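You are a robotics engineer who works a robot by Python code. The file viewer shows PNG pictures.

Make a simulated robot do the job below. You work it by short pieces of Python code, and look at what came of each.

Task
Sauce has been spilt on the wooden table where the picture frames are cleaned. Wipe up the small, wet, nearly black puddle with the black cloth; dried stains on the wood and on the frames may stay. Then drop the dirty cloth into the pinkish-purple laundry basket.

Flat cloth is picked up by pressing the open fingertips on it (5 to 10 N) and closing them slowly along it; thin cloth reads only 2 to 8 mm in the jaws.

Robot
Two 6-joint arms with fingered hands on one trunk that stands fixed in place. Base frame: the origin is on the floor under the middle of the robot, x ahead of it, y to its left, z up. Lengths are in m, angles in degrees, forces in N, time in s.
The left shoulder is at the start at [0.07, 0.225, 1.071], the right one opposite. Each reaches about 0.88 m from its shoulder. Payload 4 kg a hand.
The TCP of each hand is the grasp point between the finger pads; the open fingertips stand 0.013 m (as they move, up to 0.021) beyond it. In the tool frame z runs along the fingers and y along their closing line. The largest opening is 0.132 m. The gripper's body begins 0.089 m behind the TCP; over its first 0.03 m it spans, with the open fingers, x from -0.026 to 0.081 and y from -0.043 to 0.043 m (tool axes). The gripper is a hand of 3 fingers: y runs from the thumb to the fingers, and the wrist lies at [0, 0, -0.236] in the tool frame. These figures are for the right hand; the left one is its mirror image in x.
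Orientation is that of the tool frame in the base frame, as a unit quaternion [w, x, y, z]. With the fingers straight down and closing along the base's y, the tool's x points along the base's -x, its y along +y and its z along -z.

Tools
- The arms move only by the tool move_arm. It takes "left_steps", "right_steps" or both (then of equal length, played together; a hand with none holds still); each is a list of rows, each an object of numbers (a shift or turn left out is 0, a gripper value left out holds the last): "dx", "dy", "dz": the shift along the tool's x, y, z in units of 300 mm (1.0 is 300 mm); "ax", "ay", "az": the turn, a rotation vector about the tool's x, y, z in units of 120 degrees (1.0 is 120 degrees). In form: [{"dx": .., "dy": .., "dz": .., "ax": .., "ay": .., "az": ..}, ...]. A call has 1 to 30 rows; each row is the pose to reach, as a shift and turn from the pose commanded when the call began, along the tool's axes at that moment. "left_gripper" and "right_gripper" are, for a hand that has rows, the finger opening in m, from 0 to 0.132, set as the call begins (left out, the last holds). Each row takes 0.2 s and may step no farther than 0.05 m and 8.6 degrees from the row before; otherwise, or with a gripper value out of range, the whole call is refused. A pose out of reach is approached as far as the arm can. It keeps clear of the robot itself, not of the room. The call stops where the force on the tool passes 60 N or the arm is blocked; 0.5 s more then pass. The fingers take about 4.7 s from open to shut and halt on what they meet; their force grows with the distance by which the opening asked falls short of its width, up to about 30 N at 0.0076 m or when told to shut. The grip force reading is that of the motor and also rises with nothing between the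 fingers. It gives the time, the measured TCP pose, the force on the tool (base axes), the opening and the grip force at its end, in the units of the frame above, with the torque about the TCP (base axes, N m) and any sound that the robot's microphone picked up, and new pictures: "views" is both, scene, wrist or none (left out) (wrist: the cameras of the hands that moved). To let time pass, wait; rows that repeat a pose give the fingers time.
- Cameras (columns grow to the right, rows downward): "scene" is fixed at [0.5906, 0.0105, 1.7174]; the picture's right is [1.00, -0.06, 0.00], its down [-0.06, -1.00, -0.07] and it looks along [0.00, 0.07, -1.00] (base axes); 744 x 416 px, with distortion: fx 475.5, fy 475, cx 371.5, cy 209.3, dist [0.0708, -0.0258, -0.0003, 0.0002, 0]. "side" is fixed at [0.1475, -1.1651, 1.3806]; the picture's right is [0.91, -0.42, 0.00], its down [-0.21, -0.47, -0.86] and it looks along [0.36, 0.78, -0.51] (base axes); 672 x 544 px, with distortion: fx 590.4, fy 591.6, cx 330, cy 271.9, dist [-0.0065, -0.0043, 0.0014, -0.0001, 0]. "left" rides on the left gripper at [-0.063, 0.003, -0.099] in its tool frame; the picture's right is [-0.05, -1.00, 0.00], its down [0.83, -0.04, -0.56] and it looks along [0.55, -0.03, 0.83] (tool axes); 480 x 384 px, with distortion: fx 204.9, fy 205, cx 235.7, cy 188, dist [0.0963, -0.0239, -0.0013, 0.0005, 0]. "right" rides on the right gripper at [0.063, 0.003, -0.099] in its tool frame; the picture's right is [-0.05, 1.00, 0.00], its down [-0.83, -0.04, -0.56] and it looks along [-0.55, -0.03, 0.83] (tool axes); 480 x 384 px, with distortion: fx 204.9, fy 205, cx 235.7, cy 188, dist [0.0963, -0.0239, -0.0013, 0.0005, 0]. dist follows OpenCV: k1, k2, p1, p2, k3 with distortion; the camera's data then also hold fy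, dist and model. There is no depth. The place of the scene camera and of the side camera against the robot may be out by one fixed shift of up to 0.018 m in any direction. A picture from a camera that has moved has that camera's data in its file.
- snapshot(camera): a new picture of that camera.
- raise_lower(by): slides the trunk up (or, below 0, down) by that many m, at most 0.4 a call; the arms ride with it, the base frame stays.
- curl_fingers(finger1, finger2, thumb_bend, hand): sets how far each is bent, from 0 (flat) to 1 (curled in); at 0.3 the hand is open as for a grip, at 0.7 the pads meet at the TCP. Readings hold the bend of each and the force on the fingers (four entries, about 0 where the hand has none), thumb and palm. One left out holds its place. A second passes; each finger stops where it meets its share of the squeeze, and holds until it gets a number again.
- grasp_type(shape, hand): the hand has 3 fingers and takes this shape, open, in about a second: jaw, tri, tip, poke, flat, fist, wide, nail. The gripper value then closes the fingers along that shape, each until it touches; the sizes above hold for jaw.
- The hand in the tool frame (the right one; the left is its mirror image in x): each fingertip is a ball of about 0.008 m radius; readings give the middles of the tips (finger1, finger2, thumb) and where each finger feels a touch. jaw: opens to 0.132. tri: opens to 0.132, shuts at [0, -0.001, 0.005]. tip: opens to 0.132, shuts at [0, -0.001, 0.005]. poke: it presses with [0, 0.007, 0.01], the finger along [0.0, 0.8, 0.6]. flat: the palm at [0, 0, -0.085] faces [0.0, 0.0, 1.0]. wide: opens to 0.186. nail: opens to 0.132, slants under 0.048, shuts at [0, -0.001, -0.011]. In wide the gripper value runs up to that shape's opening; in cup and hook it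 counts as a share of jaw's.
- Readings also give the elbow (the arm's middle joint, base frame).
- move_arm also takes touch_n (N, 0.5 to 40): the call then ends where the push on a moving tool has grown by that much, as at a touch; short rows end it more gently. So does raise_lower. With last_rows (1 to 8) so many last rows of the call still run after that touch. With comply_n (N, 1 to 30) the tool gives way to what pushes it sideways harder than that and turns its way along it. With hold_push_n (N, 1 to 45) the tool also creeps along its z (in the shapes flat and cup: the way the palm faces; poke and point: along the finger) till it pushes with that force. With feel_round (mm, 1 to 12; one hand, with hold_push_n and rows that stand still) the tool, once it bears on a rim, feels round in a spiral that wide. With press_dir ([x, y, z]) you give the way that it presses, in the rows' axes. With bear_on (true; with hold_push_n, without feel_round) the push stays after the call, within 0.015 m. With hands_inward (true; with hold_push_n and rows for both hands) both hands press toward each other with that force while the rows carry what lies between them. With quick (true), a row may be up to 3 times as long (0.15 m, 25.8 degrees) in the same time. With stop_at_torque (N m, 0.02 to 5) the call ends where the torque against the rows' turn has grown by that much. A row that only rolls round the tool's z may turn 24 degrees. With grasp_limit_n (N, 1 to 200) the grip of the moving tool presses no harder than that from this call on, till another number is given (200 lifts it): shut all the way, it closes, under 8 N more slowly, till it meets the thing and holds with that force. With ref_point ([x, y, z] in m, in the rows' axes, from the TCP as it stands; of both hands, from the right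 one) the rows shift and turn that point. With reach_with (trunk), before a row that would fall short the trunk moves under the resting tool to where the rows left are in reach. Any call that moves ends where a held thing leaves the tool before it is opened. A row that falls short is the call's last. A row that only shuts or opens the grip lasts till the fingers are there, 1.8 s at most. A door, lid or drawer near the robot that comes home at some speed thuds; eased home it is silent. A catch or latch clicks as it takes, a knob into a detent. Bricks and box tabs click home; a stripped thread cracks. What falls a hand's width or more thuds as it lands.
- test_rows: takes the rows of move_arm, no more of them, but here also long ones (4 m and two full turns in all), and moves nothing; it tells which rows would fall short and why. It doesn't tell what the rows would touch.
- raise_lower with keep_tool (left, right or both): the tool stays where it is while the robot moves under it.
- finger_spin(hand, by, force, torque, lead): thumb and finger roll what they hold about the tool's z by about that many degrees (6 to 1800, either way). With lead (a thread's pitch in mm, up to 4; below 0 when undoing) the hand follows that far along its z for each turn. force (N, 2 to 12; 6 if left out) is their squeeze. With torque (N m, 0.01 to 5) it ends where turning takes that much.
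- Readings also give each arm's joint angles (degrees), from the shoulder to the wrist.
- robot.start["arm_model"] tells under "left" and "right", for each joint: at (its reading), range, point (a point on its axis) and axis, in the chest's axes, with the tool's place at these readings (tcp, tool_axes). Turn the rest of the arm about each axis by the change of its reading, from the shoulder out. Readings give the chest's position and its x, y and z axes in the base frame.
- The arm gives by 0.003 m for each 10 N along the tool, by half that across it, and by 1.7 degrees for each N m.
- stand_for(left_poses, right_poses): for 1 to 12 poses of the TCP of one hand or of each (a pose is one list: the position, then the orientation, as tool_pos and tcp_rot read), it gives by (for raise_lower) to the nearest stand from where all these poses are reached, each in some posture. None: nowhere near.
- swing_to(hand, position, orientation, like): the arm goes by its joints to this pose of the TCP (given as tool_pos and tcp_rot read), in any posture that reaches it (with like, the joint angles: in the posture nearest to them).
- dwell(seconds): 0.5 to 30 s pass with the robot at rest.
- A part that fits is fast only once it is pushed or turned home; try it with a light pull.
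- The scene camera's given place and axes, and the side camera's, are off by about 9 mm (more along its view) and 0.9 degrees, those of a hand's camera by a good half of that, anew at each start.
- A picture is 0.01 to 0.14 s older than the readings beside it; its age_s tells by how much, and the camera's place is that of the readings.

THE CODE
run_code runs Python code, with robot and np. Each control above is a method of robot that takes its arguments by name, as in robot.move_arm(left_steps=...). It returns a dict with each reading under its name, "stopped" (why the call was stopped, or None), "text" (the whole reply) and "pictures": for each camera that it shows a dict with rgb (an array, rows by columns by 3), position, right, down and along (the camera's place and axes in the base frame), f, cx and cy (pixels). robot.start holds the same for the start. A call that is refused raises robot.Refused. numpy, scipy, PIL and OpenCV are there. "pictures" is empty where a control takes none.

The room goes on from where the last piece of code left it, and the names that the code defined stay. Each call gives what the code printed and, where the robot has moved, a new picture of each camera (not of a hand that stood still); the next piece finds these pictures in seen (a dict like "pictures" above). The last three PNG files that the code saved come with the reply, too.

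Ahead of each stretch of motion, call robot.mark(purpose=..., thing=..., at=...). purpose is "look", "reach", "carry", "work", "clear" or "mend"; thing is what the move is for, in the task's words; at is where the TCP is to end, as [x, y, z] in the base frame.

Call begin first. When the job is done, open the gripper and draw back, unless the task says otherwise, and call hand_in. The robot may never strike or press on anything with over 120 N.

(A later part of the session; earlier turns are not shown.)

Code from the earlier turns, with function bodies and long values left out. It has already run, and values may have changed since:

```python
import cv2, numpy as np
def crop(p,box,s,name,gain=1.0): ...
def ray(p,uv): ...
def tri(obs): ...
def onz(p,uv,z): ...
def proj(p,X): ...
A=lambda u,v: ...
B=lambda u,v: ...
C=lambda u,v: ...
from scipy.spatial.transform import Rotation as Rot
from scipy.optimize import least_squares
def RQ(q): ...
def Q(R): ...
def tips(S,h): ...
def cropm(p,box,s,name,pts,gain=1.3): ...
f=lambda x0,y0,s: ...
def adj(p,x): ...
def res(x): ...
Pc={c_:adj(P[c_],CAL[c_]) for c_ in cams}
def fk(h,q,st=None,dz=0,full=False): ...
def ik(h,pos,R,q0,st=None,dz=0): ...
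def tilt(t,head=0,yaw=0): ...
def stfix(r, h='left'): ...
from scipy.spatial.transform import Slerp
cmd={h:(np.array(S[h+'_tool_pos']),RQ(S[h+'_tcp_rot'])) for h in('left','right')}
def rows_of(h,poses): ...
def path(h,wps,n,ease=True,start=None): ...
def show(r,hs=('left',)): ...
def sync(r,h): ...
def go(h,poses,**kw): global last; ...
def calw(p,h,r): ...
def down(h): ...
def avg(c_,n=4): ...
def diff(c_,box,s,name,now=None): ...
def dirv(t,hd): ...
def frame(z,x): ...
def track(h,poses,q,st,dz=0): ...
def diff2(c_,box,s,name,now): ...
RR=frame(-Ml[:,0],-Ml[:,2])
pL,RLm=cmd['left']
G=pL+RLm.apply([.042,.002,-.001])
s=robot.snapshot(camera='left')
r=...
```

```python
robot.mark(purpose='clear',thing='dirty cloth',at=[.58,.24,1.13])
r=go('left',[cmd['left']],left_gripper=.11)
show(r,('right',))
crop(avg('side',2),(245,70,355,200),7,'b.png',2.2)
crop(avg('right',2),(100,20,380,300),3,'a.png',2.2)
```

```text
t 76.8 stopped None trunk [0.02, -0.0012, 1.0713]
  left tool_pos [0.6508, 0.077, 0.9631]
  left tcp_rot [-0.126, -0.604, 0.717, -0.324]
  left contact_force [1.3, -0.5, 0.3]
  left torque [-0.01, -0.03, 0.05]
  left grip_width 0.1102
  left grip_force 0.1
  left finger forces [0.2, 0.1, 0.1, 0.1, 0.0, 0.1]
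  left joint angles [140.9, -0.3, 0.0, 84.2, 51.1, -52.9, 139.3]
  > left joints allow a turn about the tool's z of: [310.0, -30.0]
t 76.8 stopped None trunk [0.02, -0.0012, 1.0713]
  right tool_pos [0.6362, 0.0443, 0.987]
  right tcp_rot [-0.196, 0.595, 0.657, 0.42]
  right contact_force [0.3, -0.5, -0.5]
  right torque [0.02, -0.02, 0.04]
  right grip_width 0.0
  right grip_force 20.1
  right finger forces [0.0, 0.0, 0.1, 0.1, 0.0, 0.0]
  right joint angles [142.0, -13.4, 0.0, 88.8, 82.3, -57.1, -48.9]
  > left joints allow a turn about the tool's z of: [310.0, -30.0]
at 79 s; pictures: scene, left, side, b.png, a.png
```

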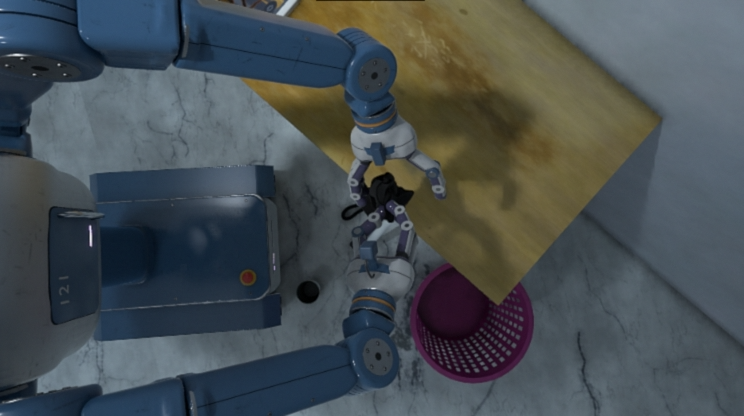

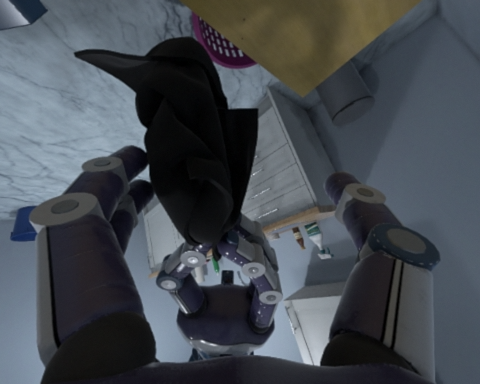

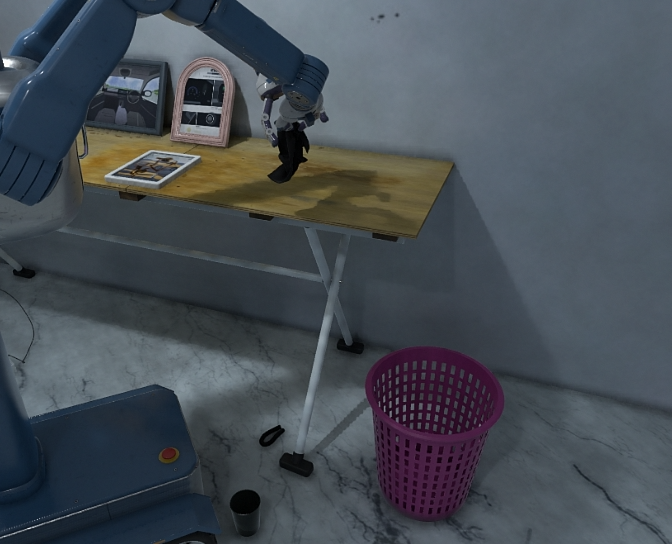

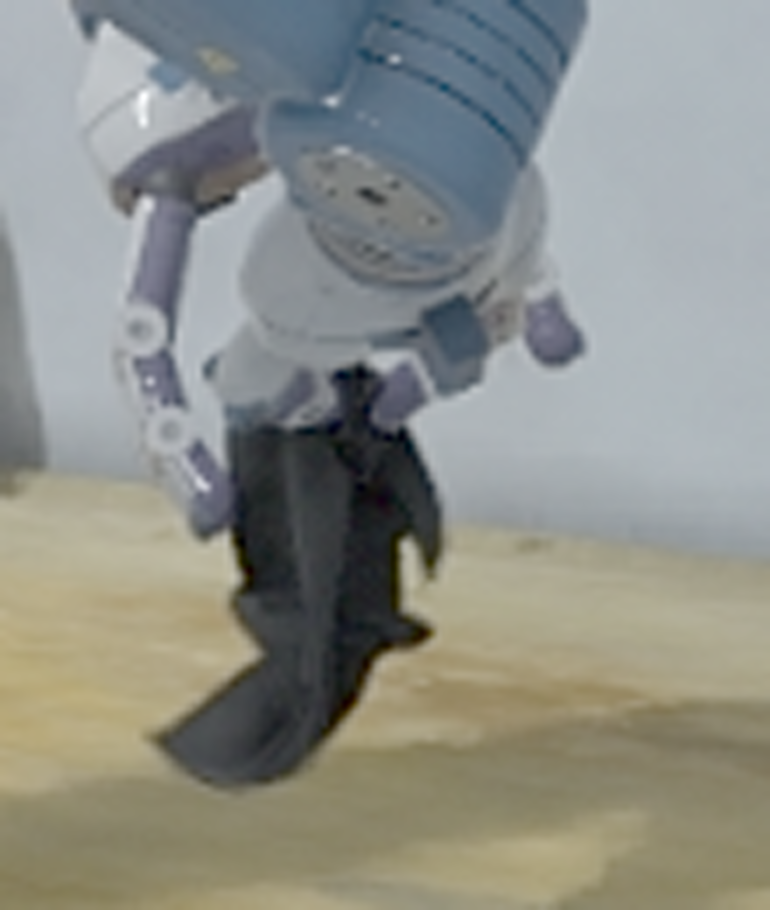

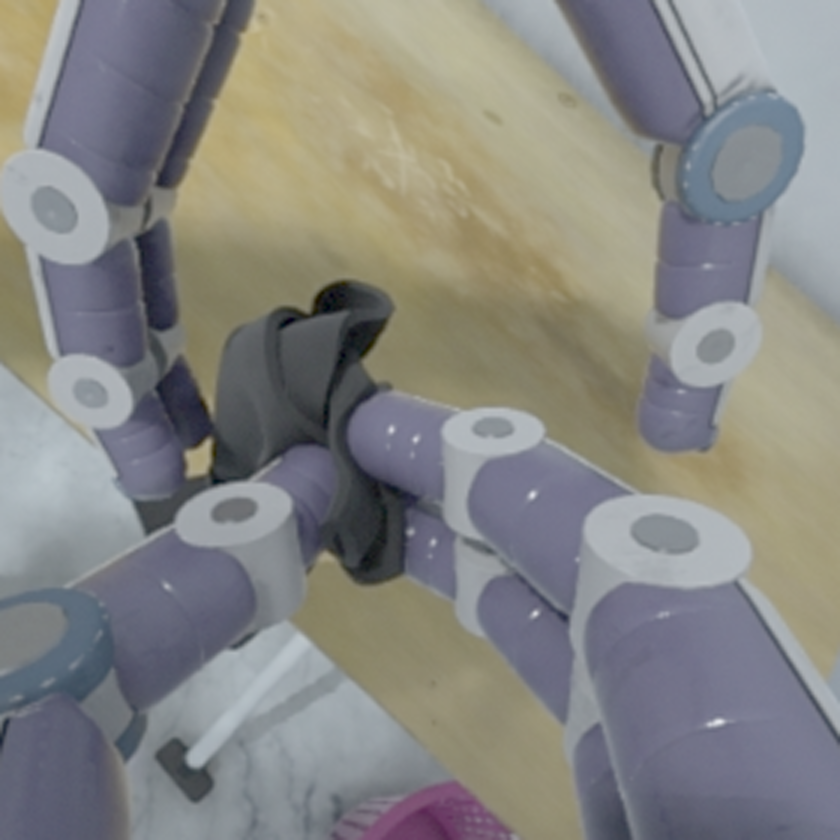

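```python
sync(r,'left');sync(r,'right')
zb=dirv(60,22);RB=frame(zb,np.array([0,0,1.]))
mid=Slerp([0,1],Rot.concatenate([cmd['right'][1],RB]))
n=20
pr=path('right',[([.645,-.06,.99],mid(.2)),([.775,-.235,.945],mid(.72)),([.845,-.285,.865],RB)],n)
pl=path('left',[([.58,.21,1.17],cmd['left'][1])],12);pl+=[pl[-1]]*(n-12)
SR=stfix(r,'right');SL=stfix(r,'left')
print(track('right',pr,r['right_joint angles'],SR)[1::2]);print(track('left',pl[:12],r['left_joint angles'],SL)[-1])
tr=robot.test_rows(left_steps=rows_of('left',pl),right_steps=rows_of('right',pr))['text'];print(tr)
if tr.startswith('every'):
    robot.mark(purpose='carry',thing='dirty cloth',at=[.845,-.285,.585])
    r=robot.move_arm(left_steps=rows_of('left',pl),right_steps=rows_of('right',pr));show(r,('left','right'))
    sync(r,'left');sync(r,'right')
    diff2('scene',(385,115,490,265),4,'a.png',avg('scene',6))
```

```text
[[143.2 -10.1   0.   92.   82.  -55.6 -50.    0. ]
 [144.6  -4.6   0.   95.7  80.8 -52.8 -50.9   0. ]
 [145.3   2.9   0.   97.7  78.1 -48.9 -50.2   0. ]
 [144.5  10.4   0.   96.7  75.5 -44.  -47.    0. ]
 [141.3  15.7   0.   91.6  74.  -40.1 -42.    0. ]
 [135.7  18.1   0.   84.2  75.2 -37.2 -36.9   0. ]
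 [128.9  18.2   0.   76.3  78.9 -34.7 -32.9   0. ]
 [122.2  17.3   0.   69.4  83.9 -31.9 -30.2   0. ]
 [116.3  16.2   0.   63.1  87.6 -29.5 -27.3   0. ]
 [112.1  15.4   0.   58.1  89.2 -27.8 -24.3   0. ]]
[163.5  18.2   0.   77.7  23.2 -75.7 159.    0. ]
every row is in reach
left fingertips at the last pose, as now bent (base frame): [[0.522, 0.22, 1.137], [0.516, 0.201, 1.151], [0.639, 0.204, 1.185]]
right fingertips at the last pose, as now bent (base frame): [[0.855, -0.279, 0.874], [0.846, -0.286, 0.852], [0.843, -0.268, 0.864]]
t 83.8 stopped None trunk [0.02, -0.0012, 1.0713]
  left tool_pos [0.577, 0.2101, 1.1687]
  left tcp_rot [-0.126, -0.603, 0.717, -0.326]
  left contact_force [0.6, 0.4, 0.6]
  left torque [0.02, -0.01, -0.05]
  left grip_width 0.1102
  left grip_force 0.0
  left finger forces [0.1, 0.0, 0.0, 0.0, 0.0, 0.0]
  left joint angles [164.1, 18.4, 0.0, 78.6, 23.1, -75.3, 158.8]
  right tool_pos [0.8452, -0.2819, 0.8661]
  right tcp_rot [-0.1, 0.85, 0.17, 0.488]
  right contact_force [-0.3, 0.0, -0.3]
  right torque [-0.07, 0.02, 0.05]
  right grip_width 0.0
  right grip_force 19.9
  right finger forces [0.0, 0.0, 0.0, 0.0, 0.1, 0.0]
  right joint angles [112.2, 15.3, 0.0, 57.7, 87.5, -28.0, -22.6]
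  > left joints allow a turn about the tool's z of: [330.0, -10.0]
  > right joints allow a turn about the tool's z of: [180.0, -160.0]
at 85 s; pictures: scene, right, left, side, a.png
```

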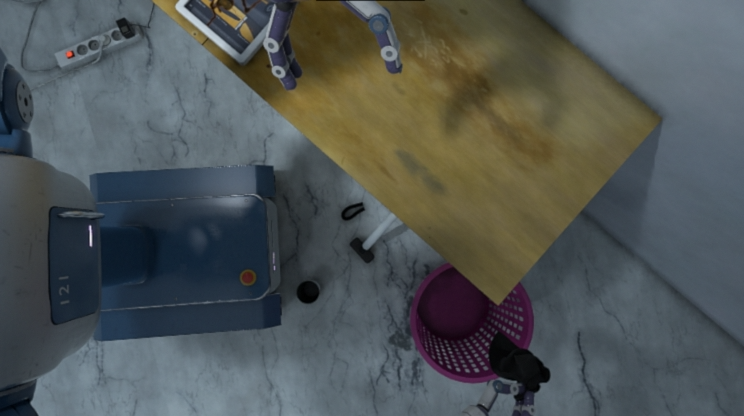

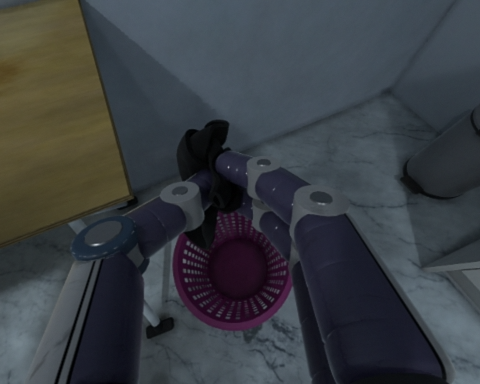

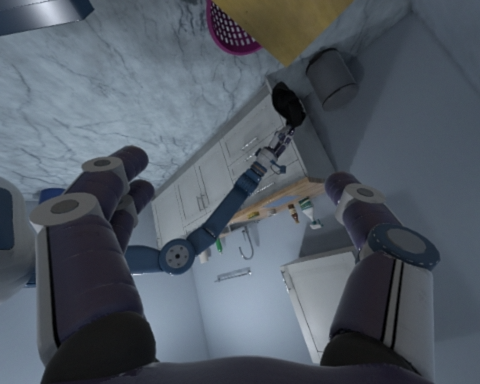

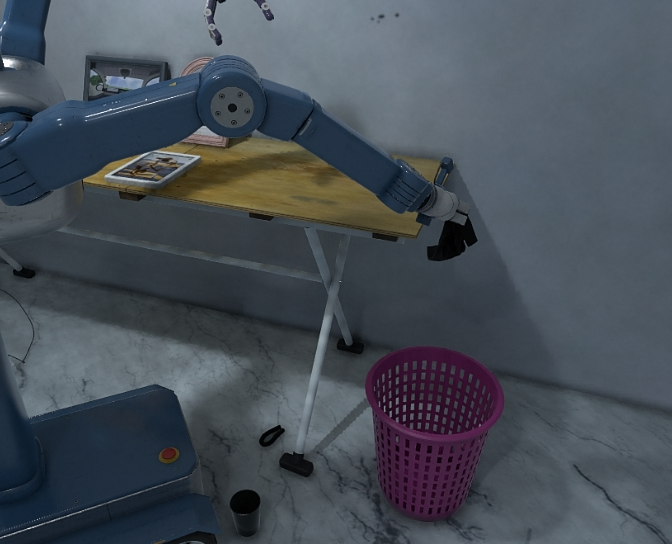

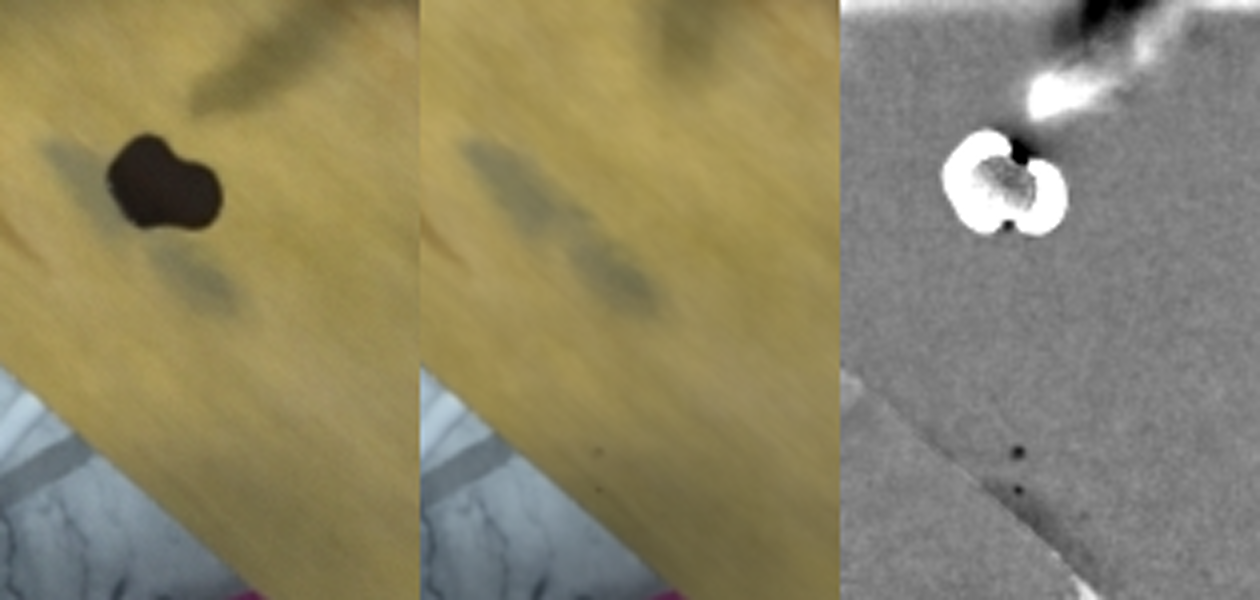

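```python
R2=calw(seen['right'],'right',r)
X=np.array([onz(R2,u,.346)[:2] for u in[(173,268),(183,303),(205,323),(232,330),(262,323),(285,298),(178,242)]])
fit=least_squares(lambda q:np.linalg.norm(X-q[:2],axis=1)-q[2],[*X.mean(0),.15]).x;print('basket',fit.round(3))
cl=tri([(Pc['scene'],(520,362)),(Pc['side'],(455,240))]);print('cloth',cl)
if np.linalg.norm(cl[0][:2]-fit[:2])<.06:
    r=robot.raise_lower(by=-0.28);show(r,('left','right'));sync(r,'left');sync(r,'right')
```

```text
basket [ 0.864 -0.239  0.172]
cloth (array([ 0.8777, -0.2511,  0.7773]), [0.0025, 0.0025])
t 88.6 stopped None trunk [0.0161, 0.0001, 0.792]
  left tool_pos [0.5759, 0.2093, 0.8891]
  left tcp_rot [-0.126, -0.603, 0.717, -0.326]
  left contact_force [0.3, 0.6, 0.5]
  left torque [0.0, 0.01, 0.01]
  left grip_width 0.1102
  left grip_force 0.2
  left finger forces [0.0, 0.1, 0.1, 0.0, 0.0, 0.0]
  left joint angles [163.0, 18.1, 0.0, 77.2, 23.5, -75.7, 158.8]
  right tool_pos [0.8457, -0.2833, 0.587]
  right tcp_rot [-0.097, 0.852, 0.166, 0.488]
  right contact_force [-0.2, 0.0, 0.1]
  right torque [-0.01, 0.01, 0.08]
  right grip_width 0.0
  right grip_force 20.0
  right finger forces [0.1, 0.0, 0.0, 0.0, 0.0, 0.1]
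  right joint angles [111.2, 14.9, 0.0, 55.6, 85.9, -27.7, -20.1]
at 89 s; pictures: scene, right, left, side
```

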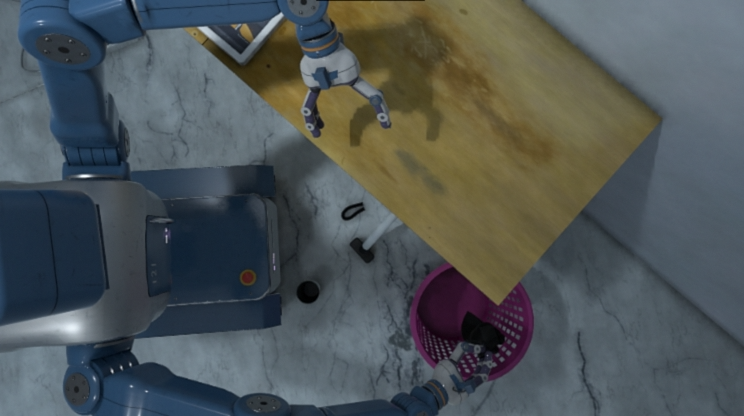

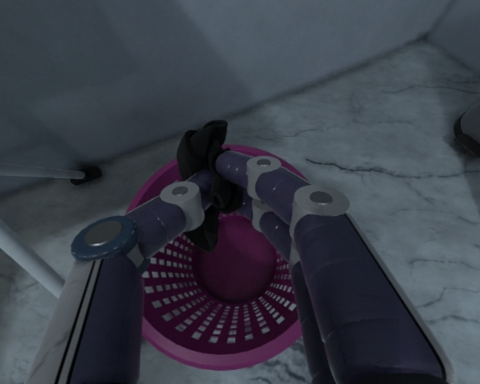

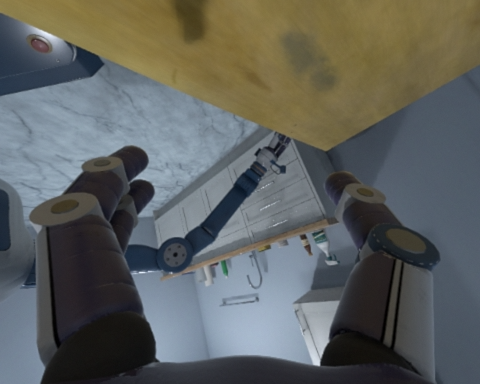

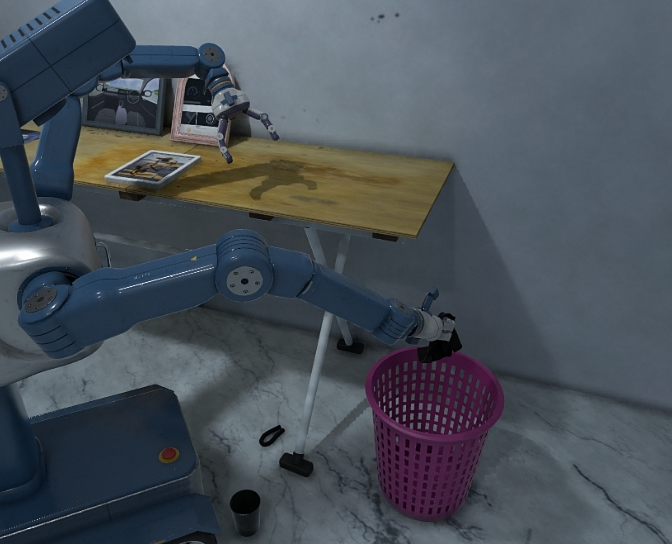

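```python
robot.mark(purpose='clear',thing='dirty cloth',at=[.74,-.325,.68])
r=go('right',[cmd['right']],right_gripper=.12)
crop(avg('right',2),(100,110,380,384),3,'a.png',2.0)
```

```text
t 90.8 stopped None trunk [0.0161, 0.0001, 0.792]
  right tool_pos [0.8457, -0.2832, 0.5867]
  right tcp_rot [-0.097, 0.852, 0.165, 0.487]
  right contact_force [-0.5, 0.1, 0.5]
  right torque [-0.02, 0.02, -0.02]
  right grip_width 0.1183
  right grip_force 0.1
  right finger forces [0.0, 0.0, 0.0, 0.1, 0.0, 0.1]
  right joint angles [111.1, 14.9, 0.0, 55.6, 85.9, -27.7, -20.0]
  > right joints allow a turn about the tool's z of: [180.0, -160.0]
at 91 s; pictures: scene, right, side, a.png
```

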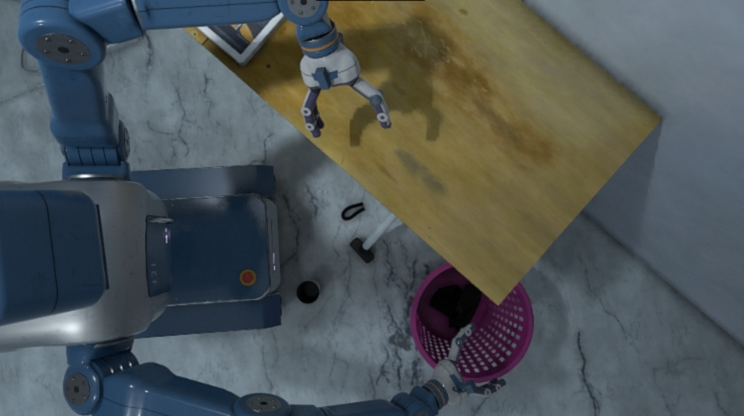

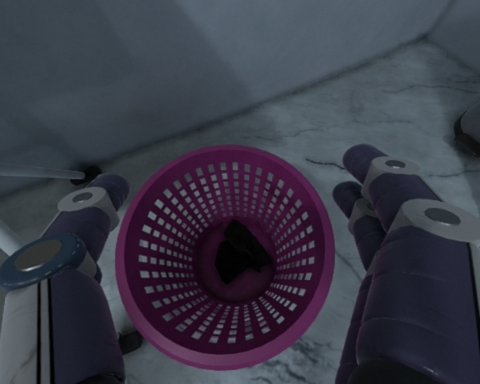

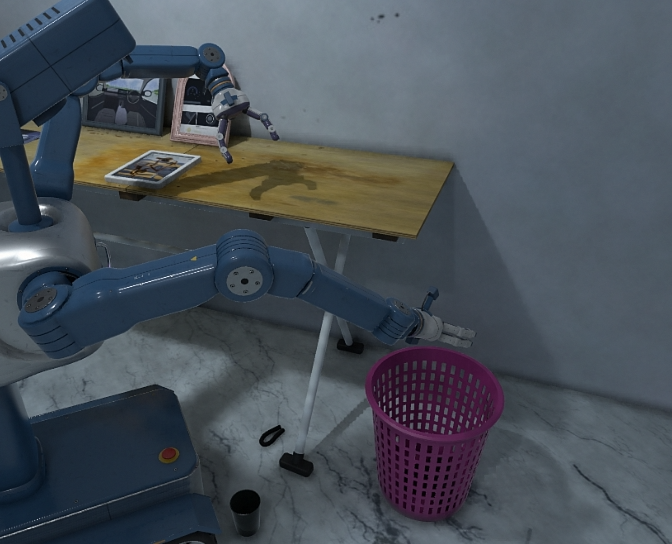

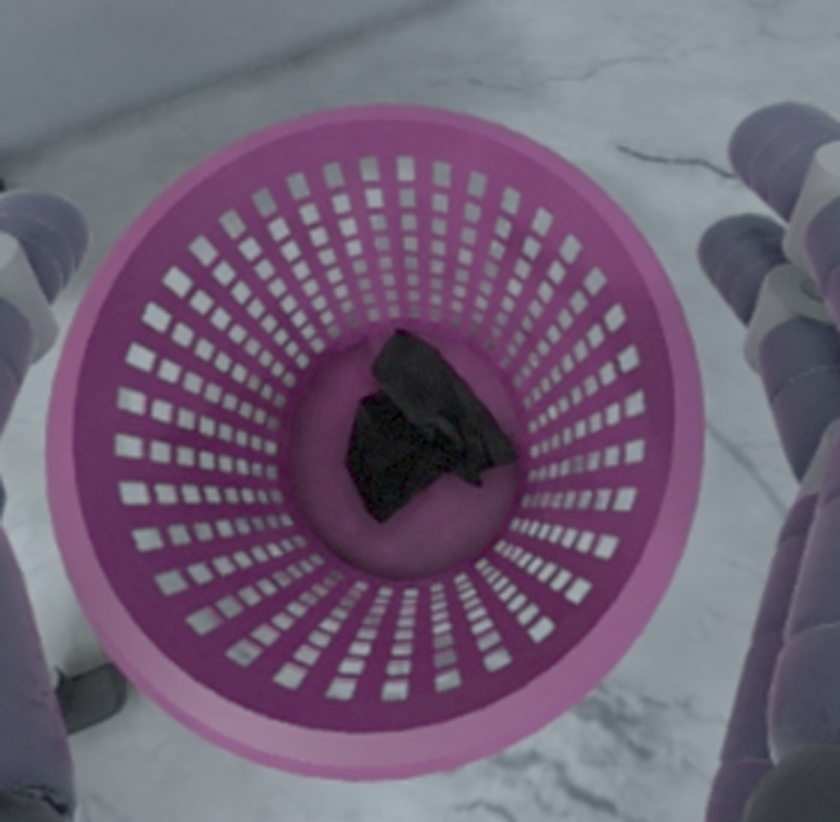

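```python
pp=path('right',[([.74,-.325,.68],cmd['right'][1])],6)
tr=robot.test_rows(right_steps=rows_of('right',pp))['text'];print(tr)
if tr.startswith('every'): r=go('right',pp)
crop(avg('left',3),(130,0,450,170),4,'a.png',1.3)
diff2('scene',(330,110,500,300),3,'b.png',avg('scene',4))
```

```text
every row is in reach
right fingertips at the last pose, as now bent (base frame): [[0.775, -0.384, 0.686], [0.764, -0.388, 0.665], [0.718, -0.259, 0.676]]
t 92.4 stopped None trunk [0.0159, 0.0, 0.7919]
  right tool_pos [0.7403, -0.3238, 0.6782]
  right tcp_rot [-0.097, 0.851, 0.164, 0.489]
  right contact_force [0.2, -0.3, -0.6]
  right torque [-0.04, 0.0, 0.02]
  right grip_width 0.1186
  right grip_force 0.0
  right finger forces [0.1, 0.0, 0.0, 0.1, 0.1, 0.1]
  right joint angles [139.9, 29.4, 0.0, 88.9, 82.3, -21.1, -34.3]
  > right joints allow a turn about the tool's z of: [200.0, -140.0]
at 92 s; pictures: scene, right, side, a.png, b.png
```

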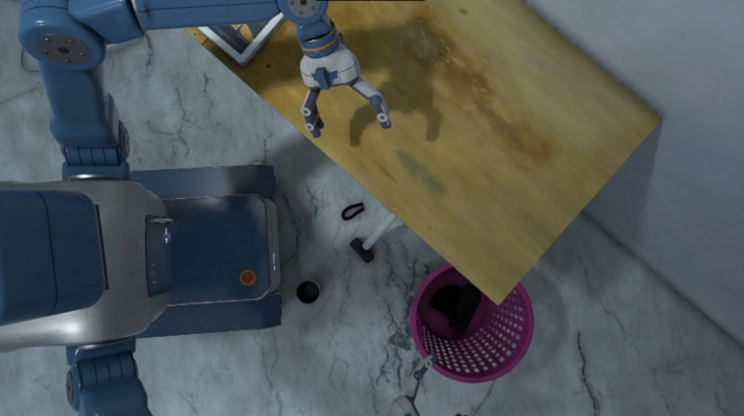

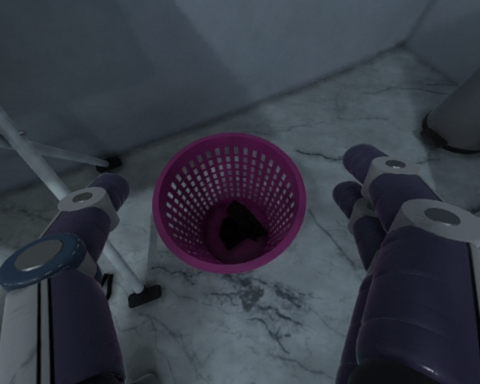

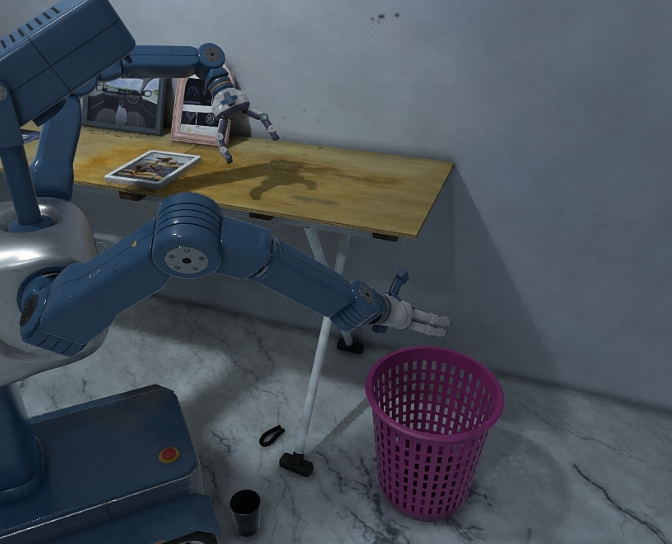

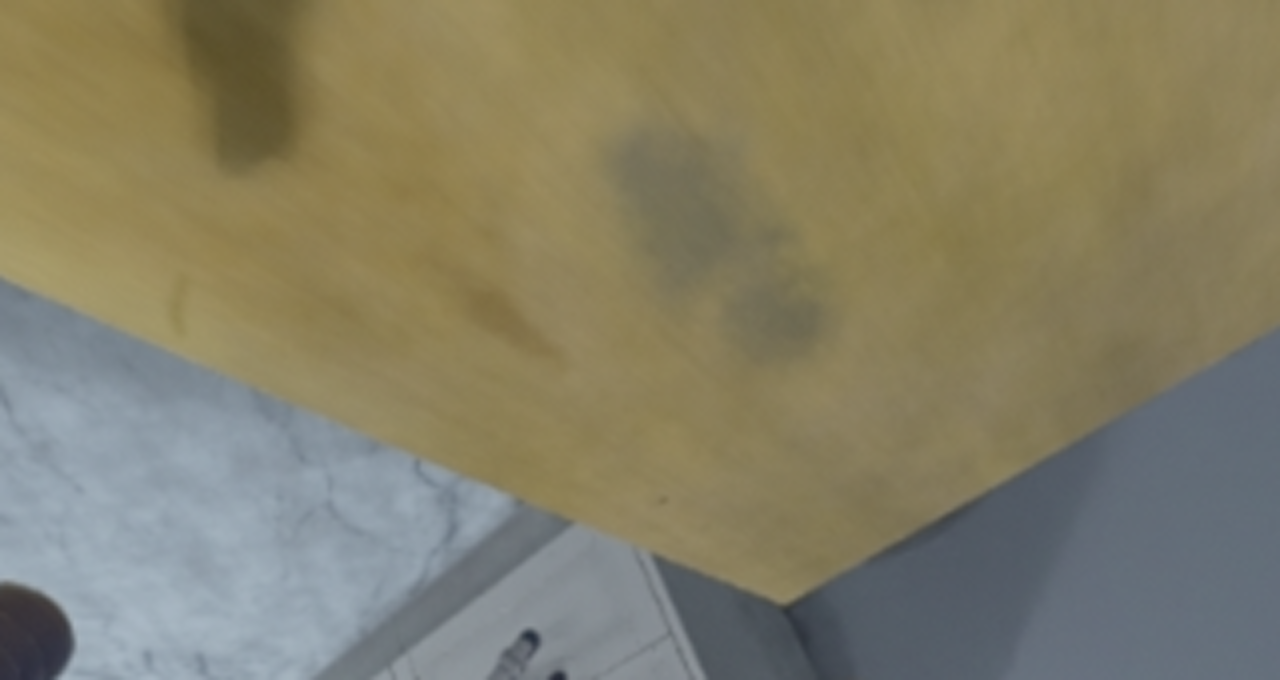

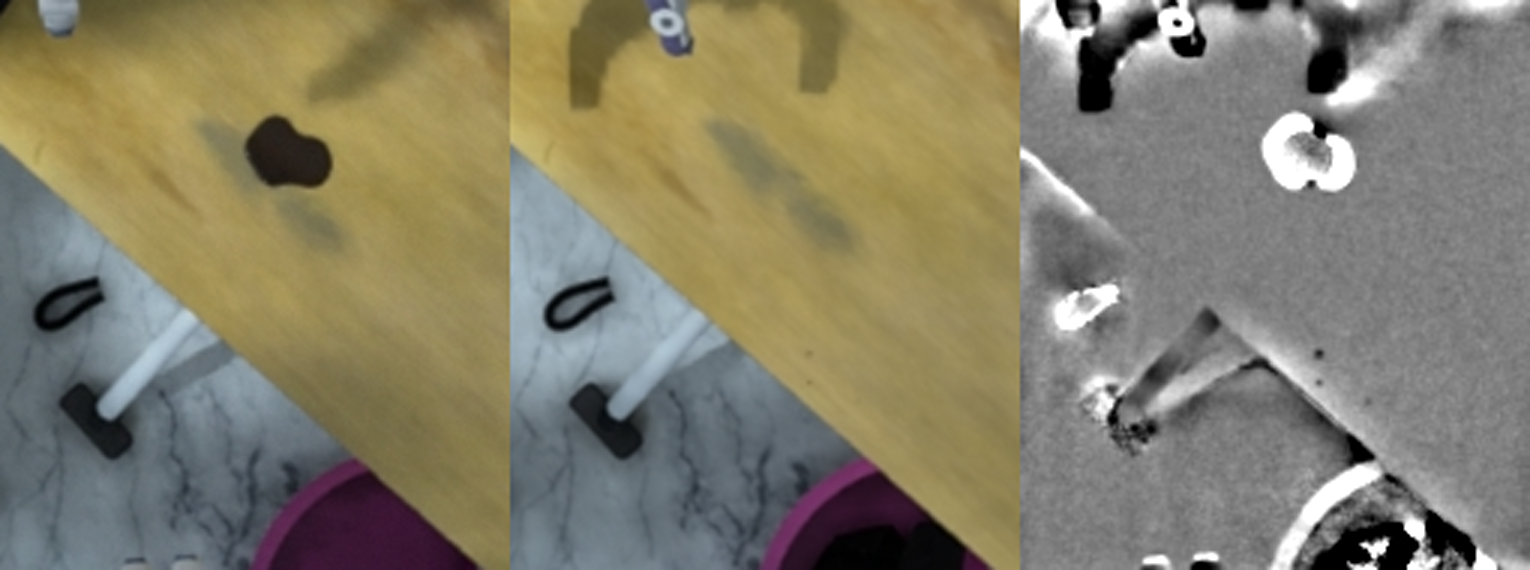

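Request:
hand_in()

```text
Handed in.
```

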